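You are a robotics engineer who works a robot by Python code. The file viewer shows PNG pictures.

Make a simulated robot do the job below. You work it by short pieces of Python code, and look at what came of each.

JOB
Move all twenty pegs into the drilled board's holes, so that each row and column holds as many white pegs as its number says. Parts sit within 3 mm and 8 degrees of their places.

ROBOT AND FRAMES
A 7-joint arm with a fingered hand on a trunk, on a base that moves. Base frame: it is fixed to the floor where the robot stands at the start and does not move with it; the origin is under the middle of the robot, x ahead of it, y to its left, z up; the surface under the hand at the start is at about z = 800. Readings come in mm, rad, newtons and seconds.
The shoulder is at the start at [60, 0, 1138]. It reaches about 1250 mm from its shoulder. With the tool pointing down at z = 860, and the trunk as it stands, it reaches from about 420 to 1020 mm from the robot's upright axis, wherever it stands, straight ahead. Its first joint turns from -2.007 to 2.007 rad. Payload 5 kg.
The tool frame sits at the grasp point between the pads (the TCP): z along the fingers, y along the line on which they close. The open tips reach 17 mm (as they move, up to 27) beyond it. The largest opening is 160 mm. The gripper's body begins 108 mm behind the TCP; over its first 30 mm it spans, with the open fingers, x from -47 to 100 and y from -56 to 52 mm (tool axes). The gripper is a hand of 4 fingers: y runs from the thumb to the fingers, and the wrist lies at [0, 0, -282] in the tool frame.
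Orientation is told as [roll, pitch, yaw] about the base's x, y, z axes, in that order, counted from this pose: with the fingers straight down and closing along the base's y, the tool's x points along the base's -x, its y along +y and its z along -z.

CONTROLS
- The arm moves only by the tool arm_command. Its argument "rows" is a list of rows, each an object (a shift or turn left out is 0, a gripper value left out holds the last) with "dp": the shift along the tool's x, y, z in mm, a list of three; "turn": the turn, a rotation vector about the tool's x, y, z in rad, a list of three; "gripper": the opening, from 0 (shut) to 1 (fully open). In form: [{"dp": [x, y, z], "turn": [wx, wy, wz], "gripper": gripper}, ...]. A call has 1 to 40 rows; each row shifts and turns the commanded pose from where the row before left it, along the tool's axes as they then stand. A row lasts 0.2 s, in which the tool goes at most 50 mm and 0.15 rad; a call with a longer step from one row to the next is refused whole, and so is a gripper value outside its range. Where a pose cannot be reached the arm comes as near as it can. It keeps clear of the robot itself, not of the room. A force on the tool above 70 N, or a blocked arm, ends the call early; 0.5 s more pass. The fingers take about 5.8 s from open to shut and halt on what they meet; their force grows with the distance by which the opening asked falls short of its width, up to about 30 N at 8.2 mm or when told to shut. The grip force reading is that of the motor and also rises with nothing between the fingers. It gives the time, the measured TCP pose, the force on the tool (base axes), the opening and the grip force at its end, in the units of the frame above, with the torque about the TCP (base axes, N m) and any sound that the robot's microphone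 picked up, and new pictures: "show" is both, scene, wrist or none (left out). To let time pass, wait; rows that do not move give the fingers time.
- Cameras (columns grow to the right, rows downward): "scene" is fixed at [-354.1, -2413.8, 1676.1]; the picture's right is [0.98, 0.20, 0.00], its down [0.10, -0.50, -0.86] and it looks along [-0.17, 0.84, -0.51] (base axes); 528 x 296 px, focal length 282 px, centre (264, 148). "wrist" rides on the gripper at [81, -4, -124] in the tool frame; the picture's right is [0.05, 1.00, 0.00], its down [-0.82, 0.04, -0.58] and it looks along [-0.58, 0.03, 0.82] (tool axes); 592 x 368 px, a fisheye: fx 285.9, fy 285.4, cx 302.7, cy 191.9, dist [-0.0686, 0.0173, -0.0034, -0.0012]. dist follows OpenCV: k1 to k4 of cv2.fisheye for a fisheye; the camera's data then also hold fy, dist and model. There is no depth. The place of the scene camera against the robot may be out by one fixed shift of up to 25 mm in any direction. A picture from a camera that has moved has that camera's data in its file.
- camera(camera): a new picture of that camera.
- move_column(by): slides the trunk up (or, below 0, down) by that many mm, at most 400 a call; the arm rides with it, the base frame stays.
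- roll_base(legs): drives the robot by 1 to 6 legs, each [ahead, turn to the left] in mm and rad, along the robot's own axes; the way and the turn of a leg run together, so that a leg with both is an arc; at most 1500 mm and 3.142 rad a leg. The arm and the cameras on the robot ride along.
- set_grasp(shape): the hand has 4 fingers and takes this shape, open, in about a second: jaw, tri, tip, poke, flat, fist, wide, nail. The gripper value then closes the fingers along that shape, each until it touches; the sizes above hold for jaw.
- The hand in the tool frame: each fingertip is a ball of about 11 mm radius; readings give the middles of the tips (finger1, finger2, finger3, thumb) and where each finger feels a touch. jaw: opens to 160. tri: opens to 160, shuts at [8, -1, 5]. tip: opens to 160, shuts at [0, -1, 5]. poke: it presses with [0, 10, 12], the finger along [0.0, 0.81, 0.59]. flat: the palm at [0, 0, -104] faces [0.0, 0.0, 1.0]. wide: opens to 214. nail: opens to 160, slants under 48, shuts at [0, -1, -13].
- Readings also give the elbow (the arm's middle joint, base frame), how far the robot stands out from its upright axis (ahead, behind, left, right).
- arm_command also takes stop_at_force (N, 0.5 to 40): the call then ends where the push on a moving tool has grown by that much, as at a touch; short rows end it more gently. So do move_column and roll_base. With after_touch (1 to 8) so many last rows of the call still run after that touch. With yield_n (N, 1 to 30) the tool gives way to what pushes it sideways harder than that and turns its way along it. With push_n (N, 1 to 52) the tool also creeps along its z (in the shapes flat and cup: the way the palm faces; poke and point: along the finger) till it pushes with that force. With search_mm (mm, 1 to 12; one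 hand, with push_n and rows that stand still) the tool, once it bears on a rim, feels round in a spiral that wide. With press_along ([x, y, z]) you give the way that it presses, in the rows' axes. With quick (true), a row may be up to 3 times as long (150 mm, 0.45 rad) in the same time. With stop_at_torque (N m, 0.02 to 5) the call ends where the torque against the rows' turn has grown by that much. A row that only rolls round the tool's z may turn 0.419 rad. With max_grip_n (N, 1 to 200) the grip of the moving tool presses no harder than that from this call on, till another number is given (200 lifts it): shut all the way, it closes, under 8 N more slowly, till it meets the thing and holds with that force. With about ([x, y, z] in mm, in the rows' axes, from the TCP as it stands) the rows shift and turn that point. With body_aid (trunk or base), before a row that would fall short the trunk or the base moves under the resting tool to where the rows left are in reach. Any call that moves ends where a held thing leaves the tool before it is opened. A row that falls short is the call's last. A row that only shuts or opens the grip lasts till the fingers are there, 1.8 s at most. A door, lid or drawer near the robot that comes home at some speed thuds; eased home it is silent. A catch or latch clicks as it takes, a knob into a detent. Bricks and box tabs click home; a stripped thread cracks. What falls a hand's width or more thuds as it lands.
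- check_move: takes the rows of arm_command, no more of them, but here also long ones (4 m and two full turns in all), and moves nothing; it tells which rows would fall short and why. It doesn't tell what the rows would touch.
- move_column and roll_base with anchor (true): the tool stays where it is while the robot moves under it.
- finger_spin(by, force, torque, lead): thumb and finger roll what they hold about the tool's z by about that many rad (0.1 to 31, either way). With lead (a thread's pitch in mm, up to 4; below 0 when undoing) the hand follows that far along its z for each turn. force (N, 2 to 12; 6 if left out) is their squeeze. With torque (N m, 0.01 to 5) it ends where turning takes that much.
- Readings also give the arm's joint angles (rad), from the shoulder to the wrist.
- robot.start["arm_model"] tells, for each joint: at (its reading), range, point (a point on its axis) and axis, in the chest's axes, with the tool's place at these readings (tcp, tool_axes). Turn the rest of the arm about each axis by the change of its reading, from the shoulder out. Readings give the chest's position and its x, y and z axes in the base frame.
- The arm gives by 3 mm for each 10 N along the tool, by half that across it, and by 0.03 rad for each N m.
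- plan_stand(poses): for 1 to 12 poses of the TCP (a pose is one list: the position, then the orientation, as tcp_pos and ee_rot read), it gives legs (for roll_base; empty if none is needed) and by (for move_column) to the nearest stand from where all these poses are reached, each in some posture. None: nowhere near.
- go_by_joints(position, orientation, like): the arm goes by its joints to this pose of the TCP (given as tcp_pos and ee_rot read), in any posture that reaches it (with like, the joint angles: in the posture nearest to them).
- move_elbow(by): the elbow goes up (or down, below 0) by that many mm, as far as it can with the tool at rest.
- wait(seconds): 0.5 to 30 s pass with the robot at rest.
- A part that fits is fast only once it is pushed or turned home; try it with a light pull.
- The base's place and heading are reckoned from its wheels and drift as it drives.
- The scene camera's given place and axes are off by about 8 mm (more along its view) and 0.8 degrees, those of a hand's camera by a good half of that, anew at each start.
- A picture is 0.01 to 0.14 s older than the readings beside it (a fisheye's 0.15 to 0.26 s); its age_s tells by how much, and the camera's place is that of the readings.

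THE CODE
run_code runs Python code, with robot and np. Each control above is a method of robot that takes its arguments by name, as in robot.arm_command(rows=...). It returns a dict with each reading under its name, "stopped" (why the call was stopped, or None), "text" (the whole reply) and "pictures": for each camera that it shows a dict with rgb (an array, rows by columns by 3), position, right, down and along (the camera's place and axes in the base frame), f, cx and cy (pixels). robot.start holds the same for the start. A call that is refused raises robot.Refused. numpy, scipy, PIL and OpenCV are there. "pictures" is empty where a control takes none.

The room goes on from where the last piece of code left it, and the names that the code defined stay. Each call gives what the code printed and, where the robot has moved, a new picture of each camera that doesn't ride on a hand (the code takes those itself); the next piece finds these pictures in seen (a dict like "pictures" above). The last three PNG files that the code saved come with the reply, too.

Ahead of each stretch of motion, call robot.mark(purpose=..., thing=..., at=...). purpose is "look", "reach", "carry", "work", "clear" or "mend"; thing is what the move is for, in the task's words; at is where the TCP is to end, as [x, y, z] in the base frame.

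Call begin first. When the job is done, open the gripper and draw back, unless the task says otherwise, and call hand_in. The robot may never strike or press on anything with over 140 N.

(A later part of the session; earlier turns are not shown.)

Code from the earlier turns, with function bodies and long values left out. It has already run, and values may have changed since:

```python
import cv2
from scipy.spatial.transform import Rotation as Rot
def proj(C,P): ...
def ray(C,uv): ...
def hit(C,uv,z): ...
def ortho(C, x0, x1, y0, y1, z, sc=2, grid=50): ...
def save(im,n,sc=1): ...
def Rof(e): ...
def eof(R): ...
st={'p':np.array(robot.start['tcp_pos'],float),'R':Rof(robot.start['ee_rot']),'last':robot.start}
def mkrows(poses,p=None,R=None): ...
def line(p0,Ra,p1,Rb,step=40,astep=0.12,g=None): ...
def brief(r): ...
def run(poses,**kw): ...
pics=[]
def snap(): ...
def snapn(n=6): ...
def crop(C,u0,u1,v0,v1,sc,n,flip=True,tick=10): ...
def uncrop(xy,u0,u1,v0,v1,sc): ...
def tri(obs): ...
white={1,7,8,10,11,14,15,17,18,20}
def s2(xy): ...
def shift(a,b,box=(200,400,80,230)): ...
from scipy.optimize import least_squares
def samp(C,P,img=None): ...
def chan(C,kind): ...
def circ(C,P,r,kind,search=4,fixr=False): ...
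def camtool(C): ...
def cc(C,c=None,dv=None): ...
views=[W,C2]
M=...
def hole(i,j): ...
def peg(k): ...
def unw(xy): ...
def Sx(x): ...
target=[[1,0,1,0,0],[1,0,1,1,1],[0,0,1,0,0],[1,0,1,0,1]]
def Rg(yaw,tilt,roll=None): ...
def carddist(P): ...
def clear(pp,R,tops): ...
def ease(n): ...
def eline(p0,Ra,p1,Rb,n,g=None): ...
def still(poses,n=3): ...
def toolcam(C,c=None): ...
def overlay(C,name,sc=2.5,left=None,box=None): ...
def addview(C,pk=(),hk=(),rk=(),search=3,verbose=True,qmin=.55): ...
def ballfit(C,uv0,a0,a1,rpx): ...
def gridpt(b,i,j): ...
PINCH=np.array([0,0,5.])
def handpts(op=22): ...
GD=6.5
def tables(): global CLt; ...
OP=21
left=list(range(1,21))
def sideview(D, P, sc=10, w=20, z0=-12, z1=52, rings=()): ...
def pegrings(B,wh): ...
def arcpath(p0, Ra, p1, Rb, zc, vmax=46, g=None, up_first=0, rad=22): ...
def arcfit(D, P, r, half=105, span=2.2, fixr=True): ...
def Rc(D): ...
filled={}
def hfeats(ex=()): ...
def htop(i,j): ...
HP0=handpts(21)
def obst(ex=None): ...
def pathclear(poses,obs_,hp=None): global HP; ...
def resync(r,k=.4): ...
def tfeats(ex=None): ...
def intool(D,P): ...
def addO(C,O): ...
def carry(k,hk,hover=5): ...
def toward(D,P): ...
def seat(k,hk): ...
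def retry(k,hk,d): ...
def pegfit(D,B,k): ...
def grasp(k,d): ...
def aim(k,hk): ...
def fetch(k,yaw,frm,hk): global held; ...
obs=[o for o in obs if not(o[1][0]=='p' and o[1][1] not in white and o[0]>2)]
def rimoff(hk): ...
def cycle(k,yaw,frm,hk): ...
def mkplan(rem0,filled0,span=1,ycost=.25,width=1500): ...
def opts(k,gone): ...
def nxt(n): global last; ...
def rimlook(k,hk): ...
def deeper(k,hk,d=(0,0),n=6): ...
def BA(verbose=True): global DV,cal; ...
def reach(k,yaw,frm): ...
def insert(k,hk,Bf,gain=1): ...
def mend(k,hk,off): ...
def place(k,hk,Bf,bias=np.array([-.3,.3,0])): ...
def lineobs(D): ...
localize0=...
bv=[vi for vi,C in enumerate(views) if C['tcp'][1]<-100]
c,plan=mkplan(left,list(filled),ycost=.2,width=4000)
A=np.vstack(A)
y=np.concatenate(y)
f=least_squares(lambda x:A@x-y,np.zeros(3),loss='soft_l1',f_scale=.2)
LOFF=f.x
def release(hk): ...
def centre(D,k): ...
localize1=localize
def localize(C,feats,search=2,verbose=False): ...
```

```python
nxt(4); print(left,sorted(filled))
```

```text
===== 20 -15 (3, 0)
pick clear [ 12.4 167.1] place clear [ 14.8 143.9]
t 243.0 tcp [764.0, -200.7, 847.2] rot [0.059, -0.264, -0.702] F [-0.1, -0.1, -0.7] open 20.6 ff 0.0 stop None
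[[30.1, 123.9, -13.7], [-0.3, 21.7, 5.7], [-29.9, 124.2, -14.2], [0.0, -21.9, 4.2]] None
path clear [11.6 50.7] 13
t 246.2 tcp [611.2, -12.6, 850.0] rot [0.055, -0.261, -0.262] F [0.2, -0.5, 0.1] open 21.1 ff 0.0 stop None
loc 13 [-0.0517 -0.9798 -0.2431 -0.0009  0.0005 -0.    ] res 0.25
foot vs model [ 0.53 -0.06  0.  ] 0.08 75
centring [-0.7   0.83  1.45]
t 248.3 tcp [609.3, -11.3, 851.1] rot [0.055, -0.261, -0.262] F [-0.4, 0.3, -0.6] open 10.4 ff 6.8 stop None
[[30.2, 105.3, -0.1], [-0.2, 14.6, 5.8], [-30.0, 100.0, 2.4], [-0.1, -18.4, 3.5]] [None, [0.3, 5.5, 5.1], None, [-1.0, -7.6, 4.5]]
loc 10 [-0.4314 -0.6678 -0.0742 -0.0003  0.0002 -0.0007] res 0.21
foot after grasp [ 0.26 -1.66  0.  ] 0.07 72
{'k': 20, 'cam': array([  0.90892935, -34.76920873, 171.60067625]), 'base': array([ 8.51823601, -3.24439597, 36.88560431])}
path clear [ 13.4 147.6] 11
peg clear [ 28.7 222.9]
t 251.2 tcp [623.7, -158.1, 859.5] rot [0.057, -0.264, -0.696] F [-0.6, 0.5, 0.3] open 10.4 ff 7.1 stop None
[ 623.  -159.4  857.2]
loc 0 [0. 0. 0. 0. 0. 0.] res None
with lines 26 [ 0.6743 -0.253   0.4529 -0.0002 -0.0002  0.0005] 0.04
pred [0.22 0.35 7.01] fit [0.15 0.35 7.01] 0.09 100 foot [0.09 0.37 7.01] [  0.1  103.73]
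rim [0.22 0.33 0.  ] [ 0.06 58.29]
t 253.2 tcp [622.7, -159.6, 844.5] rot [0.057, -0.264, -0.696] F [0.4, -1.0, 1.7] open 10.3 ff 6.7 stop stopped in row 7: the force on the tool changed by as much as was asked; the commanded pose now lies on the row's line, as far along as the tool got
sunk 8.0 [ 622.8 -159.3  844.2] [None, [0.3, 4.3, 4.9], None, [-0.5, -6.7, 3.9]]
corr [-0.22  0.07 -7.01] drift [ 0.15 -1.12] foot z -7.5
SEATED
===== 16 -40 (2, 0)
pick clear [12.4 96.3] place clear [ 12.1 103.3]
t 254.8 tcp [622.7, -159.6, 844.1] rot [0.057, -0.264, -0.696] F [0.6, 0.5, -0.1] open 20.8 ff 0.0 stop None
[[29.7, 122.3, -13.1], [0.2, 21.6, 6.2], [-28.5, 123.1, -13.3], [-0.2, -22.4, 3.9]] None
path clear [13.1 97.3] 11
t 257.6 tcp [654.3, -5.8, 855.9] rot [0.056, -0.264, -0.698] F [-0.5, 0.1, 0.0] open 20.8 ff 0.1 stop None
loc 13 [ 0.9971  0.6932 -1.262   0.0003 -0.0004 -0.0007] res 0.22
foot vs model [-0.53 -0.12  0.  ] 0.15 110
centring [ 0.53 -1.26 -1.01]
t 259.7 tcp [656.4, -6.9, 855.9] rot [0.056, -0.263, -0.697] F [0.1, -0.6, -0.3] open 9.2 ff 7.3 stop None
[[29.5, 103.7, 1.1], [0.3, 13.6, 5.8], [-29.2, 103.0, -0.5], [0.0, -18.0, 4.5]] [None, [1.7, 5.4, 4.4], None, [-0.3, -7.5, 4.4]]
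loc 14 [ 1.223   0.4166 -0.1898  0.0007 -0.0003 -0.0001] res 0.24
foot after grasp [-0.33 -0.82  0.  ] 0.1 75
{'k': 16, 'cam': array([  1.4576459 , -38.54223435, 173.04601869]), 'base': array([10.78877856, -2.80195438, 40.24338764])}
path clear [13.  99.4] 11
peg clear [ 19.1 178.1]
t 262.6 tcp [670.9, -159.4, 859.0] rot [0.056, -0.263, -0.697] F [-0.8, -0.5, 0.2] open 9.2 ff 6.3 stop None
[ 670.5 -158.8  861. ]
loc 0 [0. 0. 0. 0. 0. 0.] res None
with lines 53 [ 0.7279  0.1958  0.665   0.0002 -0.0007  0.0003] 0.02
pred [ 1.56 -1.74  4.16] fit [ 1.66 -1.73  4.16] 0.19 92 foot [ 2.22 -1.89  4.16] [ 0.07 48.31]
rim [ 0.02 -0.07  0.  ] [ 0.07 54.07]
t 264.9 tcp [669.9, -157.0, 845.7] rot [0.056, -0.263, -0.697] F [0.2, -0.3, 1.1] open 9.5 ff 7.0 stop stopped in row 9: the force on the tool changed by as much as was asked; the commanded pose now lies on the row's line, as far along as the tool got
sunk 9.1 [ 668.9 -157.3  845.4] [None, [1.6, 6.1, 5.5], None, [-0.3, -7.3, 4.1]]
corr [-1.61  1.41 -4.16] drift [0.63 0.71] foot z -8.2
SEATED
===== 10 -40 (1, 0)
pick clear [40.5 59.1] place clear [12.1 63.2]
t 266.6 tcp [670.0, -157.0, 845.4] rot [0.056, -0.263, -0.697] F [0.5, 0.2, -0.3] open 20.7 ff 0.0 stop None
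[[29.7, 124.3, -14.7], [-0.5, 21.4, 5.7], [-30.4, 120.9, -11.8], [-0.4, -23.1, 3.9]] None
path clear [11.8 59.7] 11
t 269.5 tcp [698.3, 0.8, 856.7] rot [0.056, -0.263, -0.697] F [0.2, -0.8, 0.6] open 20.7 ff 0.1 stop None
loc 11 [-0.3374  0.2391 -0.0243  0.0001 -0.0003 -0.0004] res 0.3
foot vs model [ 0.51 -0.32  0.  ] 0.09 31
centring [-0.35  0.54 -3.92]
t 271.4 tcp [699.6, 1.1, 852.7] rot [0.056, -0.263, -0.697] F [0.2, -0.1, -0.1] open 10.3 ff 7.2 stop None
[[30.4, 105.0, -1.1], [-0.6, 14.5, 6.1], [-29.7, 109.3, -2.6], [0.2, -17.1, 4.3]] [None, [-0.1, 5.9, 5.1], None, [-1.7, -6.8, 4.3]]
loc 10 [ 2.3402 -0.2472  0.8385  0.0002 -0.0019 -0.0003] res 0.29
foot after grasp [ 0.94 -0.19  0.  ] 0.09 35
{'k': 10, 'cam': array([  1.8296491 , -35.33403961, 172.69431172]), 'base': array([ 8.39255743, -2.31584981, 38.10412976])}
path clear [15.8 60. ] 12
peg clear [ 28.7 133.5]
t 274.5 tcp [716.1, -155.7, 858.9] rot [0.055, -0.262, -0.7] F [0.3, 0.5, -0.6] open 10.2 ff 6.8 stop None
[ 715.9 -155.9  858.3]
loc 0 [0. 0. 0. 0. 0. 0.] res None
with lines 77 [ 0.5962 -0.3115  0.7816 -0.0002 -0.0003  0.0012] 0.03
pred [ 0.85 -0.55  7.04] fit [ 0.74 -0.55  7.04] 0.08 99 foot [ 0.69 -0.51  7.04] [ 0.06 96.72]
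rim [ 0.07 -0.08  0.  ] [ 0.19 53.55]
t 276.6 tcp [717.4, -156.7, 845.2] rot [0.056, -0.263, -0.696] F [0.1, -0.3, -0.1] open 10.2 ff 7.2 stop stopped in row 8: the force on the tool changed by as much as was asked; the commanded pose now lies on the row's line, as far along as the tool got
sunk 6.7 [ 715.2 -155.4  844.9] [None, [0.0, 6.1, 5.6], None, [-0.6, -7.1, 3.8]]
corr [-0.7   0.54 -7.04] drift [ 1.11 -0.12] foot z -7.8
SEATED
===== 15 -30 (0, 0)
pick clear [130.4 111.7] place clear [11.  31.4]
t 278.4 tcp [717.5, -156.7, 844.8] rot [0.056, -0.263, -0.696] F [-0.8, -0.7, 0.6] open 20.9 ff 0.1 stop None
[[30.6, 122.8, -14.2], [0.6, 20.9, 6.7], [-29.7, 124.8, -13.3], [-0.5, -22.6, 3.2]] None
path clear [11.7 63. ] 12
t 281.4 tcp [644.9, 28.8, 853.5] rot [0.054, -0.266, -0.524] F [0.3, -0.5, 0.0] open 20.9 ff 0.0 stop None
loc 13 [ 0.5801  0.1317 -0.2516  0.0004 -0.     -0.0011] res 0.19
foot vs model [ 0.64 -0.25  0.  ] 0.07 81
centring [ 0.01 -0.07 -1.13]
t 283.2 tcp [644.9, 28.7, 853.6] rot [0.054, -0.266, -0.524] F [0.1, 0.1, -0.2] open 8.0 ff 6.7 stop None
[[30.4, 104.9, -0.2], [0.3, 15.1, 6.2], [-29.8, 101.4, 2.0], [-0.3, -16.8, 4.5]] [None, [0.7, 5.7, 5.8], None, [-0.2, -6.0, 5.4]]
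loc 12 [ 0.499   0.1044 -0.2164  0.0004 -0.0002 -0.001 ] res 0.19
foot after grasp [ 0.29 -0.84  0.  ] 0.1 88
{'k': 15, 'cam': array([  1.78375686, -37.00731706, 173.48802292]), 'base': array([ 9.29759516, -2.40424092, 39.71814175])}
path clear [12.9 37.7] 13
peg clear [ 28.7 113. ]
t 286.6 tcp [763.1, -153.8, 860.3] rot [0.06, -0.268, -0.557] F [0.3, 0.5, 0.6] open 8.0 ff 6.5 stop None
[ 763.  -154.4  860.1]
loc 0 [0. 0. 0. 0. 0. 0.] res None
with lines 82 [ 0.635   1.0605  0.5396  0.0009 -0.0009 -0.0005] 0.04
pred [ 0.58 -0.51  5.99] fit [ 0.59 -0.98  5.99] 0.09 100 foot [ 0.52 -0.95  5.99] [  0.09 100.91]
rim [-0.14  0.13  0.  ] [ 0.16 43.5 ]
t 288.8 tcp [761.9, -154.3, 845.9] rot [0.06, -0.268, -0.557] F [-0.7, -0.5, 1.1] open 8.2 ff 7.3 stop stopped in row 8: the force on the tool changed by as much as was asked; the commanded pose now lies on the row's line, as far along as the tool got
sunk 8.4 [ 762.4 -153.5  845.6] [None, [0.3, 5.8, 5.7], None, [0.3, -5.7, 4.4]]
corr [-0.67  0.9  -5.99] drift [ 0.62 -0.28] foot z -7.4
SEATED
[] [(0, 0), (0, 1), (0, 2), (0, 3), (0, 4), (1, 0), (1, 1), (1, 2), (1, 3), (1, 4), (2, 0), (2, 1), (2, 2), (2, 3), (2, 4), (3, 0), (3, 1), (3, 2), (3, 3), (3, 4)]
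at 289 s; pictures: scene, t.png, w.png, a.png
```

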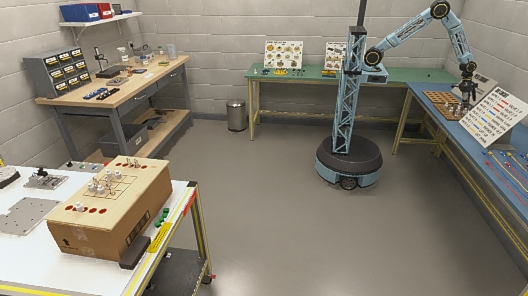

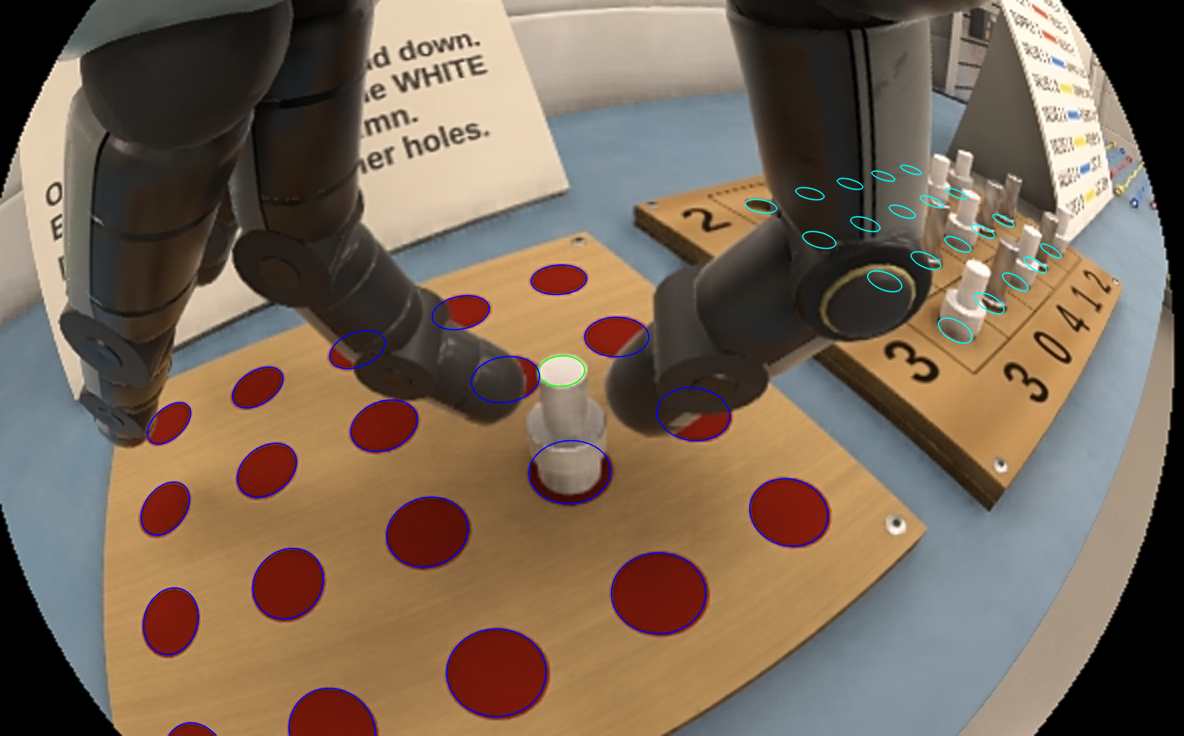

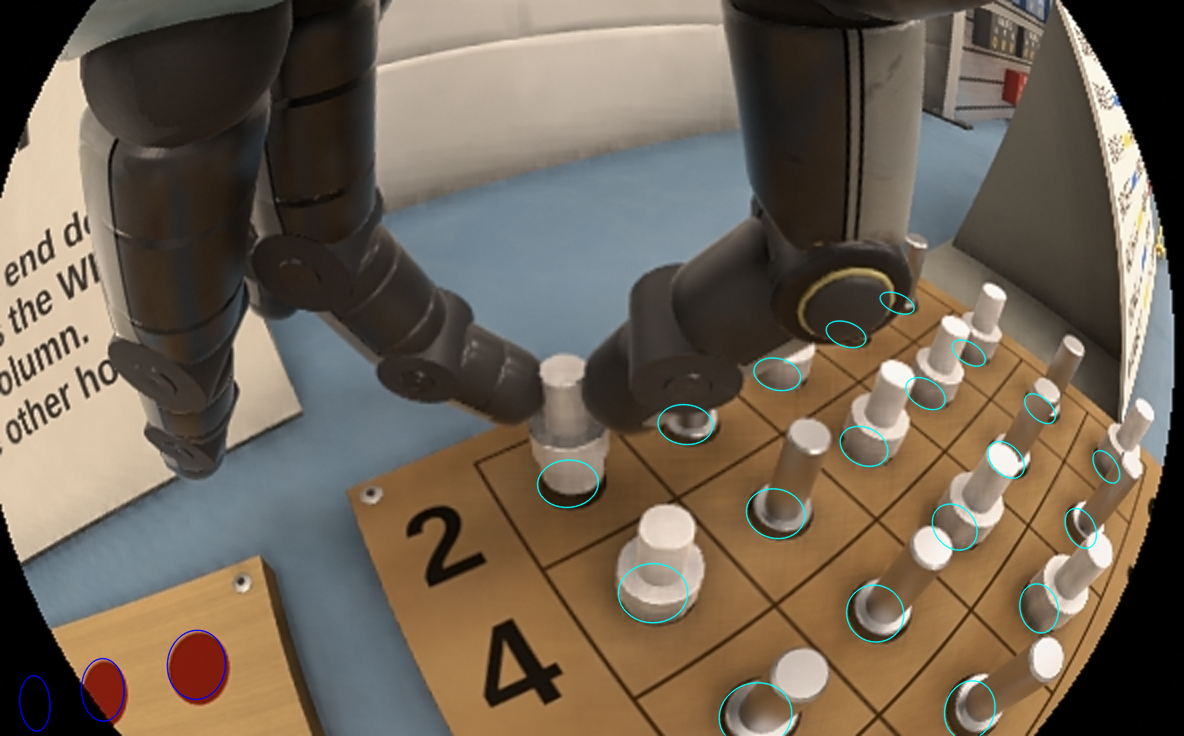

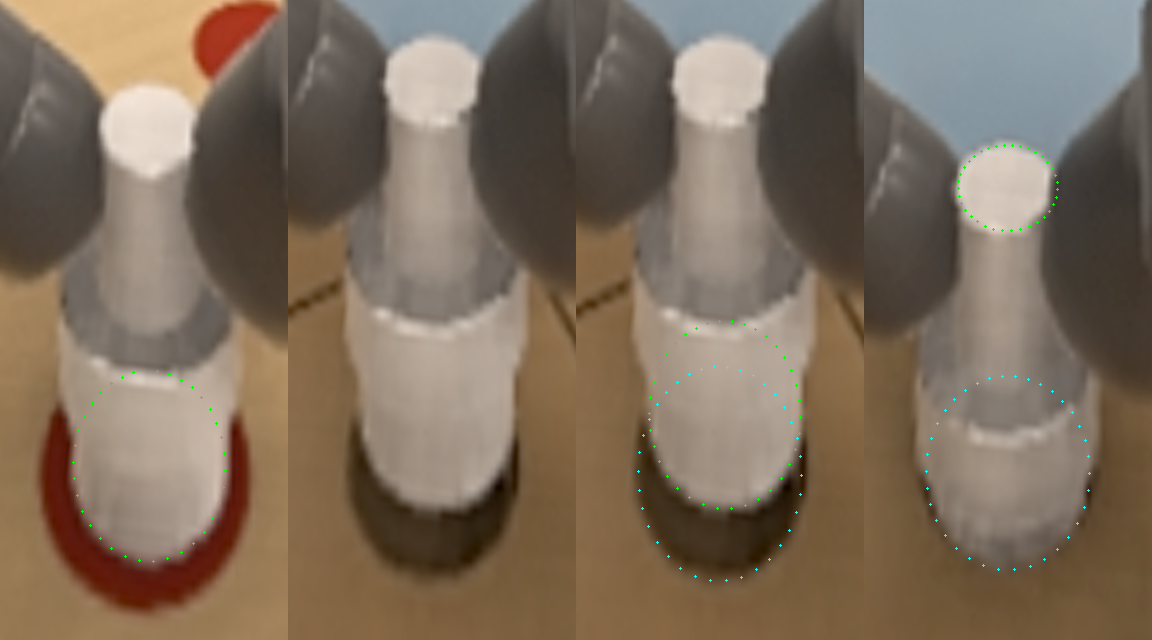

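```python
r=release((0,0)); assert r['opening']>16.5 and not r.get('touch')
pe=np.array([620,-190,990.]); Re=Rg(-32,0,0); p0=st['p'].copy(); Ra=st['R']; rv=Rot.from_matrix(Ra.T@Re).as_rotvec()
poses=[(p0+[0,0,z],Ra,None) for z in (7,18,30,42)]
a=p0+[0,0,42]; b=np.r_[p0[:2],975.]; n=27
for i in range(1,n+1):
    t=1-(1-i/n)**1.8; poses.append(((1-t)**2*a+2*t*(1-t)*b+t*t*pe,Ra@Rot.from_rotvec(rv*t).as_matrix(),1.0))
poses=still(poses,3)
c=pathclear(poses,[htop(*h) for h in filled if h!=(0,0)],HP0); print(c); assert c[0]>5 and c[1]>15
robot.mark(purpose='clear',thing='drilled board',at=list(map(float,pe)))
r=run(poses); C=snapn(6)
D,O=localize(C,[],verbose=True)
save(C['rgb'][::-1,::-1].copy(),'w.png',2.5)
im=ortho(D,560,810,-400,-90,htop(0,0)[2]+.5,4,0)
for i in range(4):
    row=[]
    for j in range(5):
        P0=htop(i,j)+[0,0,0 if target[i][j] else 1.2]; P,rr,q,e=circ(D,P0,6.1,'top',4); row.append(('W' if target[i][j] else 'S')+str((P-P0)[:2].round(1))+' q%.1f'%q)
        cv2.circle(im,(int((-90-P0[1])*4),int((810-P0[0])*4)),26,(0,255,0),1,cv2.LINE_AA)
    print(row)
save(im,'o.png')
S=robot.camera(camera='scene')['pictures']['scene']
save(np.hstack([robot.start['pictures']['scene']['rgb'][50:180,390:],S['rgb'][50:180,390:]]),'s.png',5)
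```

```text
t 290.4 tcp [762.0, -154.4, 845.5] rot [0.06, -0.268, -0.557] F [-0.7, -1.1, 0.6] open 20.3 ff 0.0 stop None
[[31.0, 122.5, -14.3], [0.1, 20.9, 6.8], [-30.0, 125.1, -15.7], [-0.6, -24.0, 3.8]] None
[11.6 31.6]
t 297.3 tcp [620.6, -188.4, 991.4] rot [0.0, -0.01, -0.559] F [-0.4, -0.1, -0.1] open 159.2 ff 0.1 stop None
loc 0 [0. 0. 0. 0. 0. 0.] res None
with lines 113 [ 1.5461  0.4456  0.3875  0.0003 -0.0009  0.0005] 0.04
['W[-0.3  0.4] q0.9', 'S[-0.4  0.2] q0.7', 'W[-0.2  0.5] q0.9', 'S[-0.6  0.8] q0.5', 'S[-0.7  1.3] q0.6']
['W[0.5 0.2] q0.9', 'S[ 0.  -0.1] q0.8', 'W[-0.2  0.2] q1.0', 'W[-0.5  0.5] q0.9', 'W[-0.3  0.2] q0.8']
['S[0.4 0.6] q0.9', 'S[0.4 0.2] q0.9', 'W[0.1 0.3] q0.9', 'S[ 0.7 -0.1] q0.8', 'S[0.5 0.6] q0.7']
['W[0.3 0.4] q0.7', 'S[ 0.4 -0.3] q1.0', 'W[-0.1  0.3] q0.9', 'S[-0.2 -0.2] q0.8', 'W[-0.1 -0. ] q0.9']
at 297 s; pictures: scene, w.png, o.png, s.png
```

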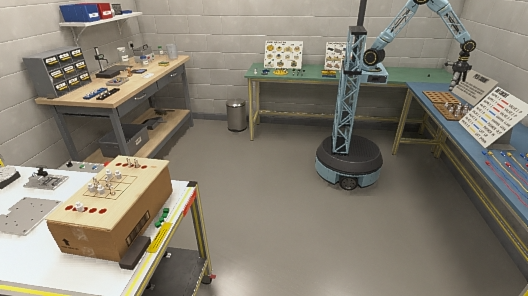

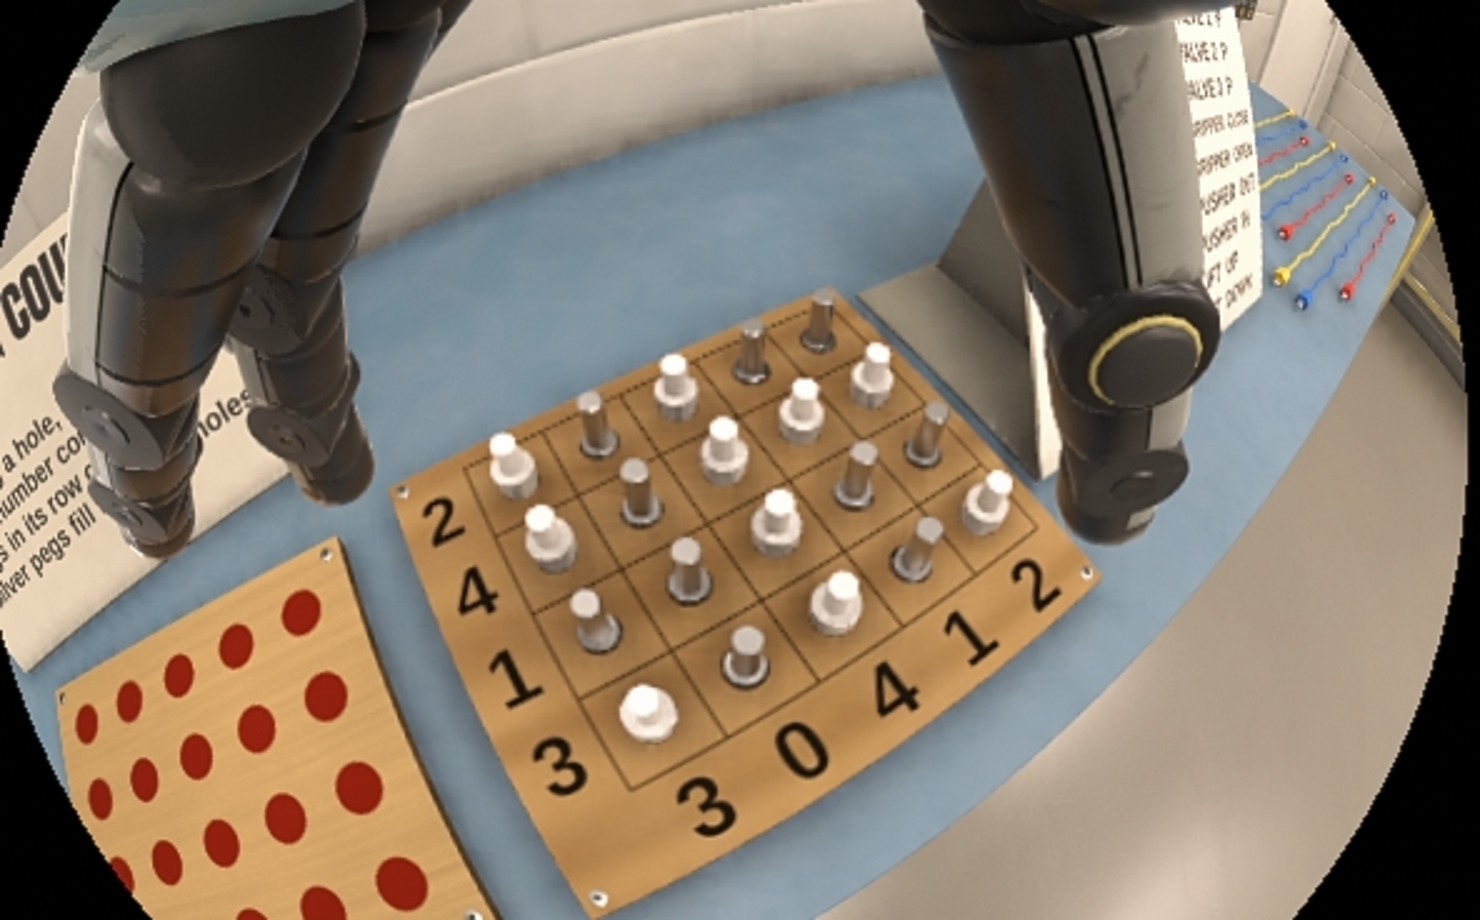

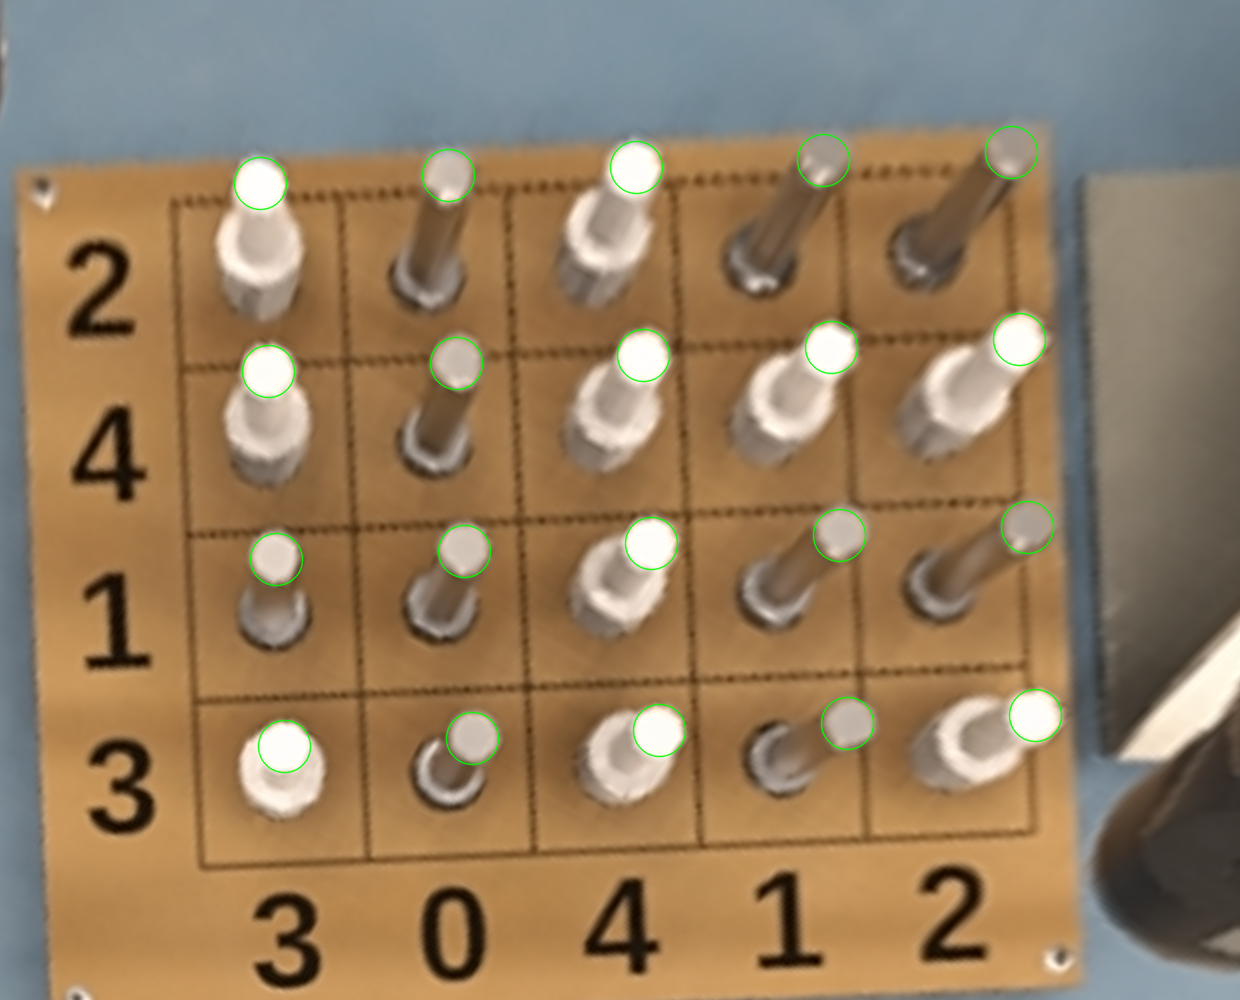

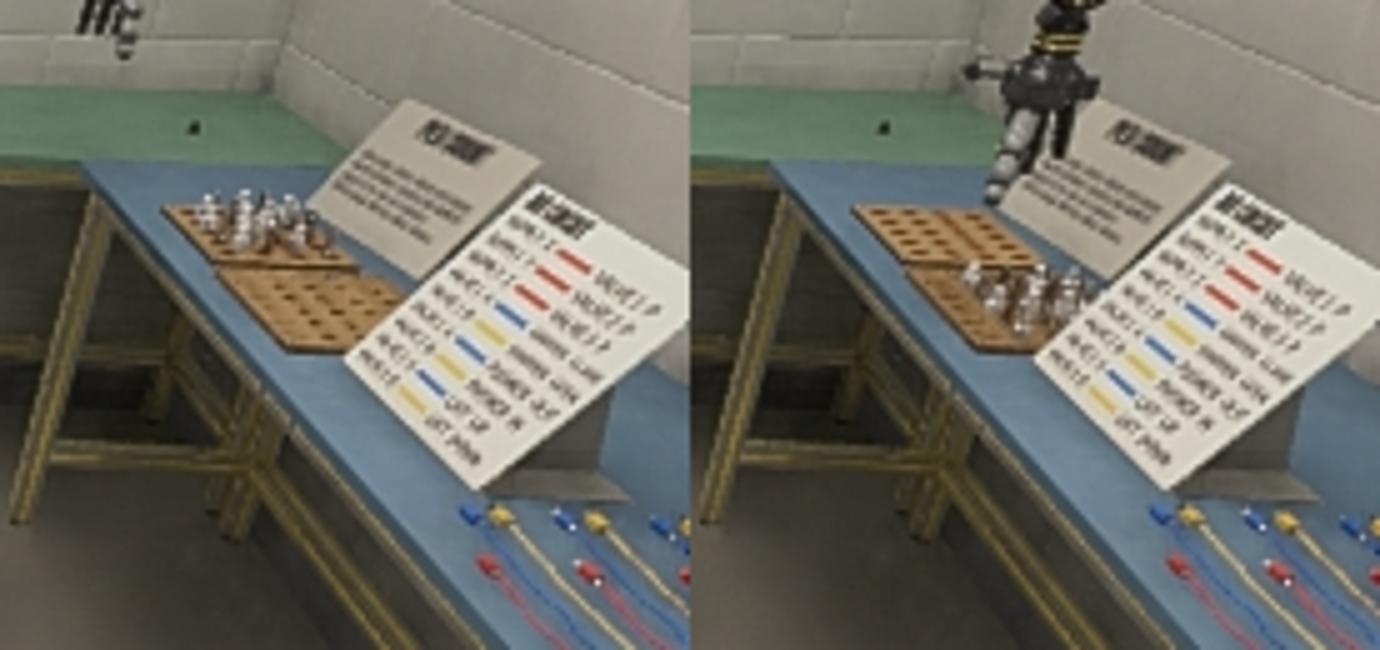

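Request:
hand_in()

```text
Handed in.
```

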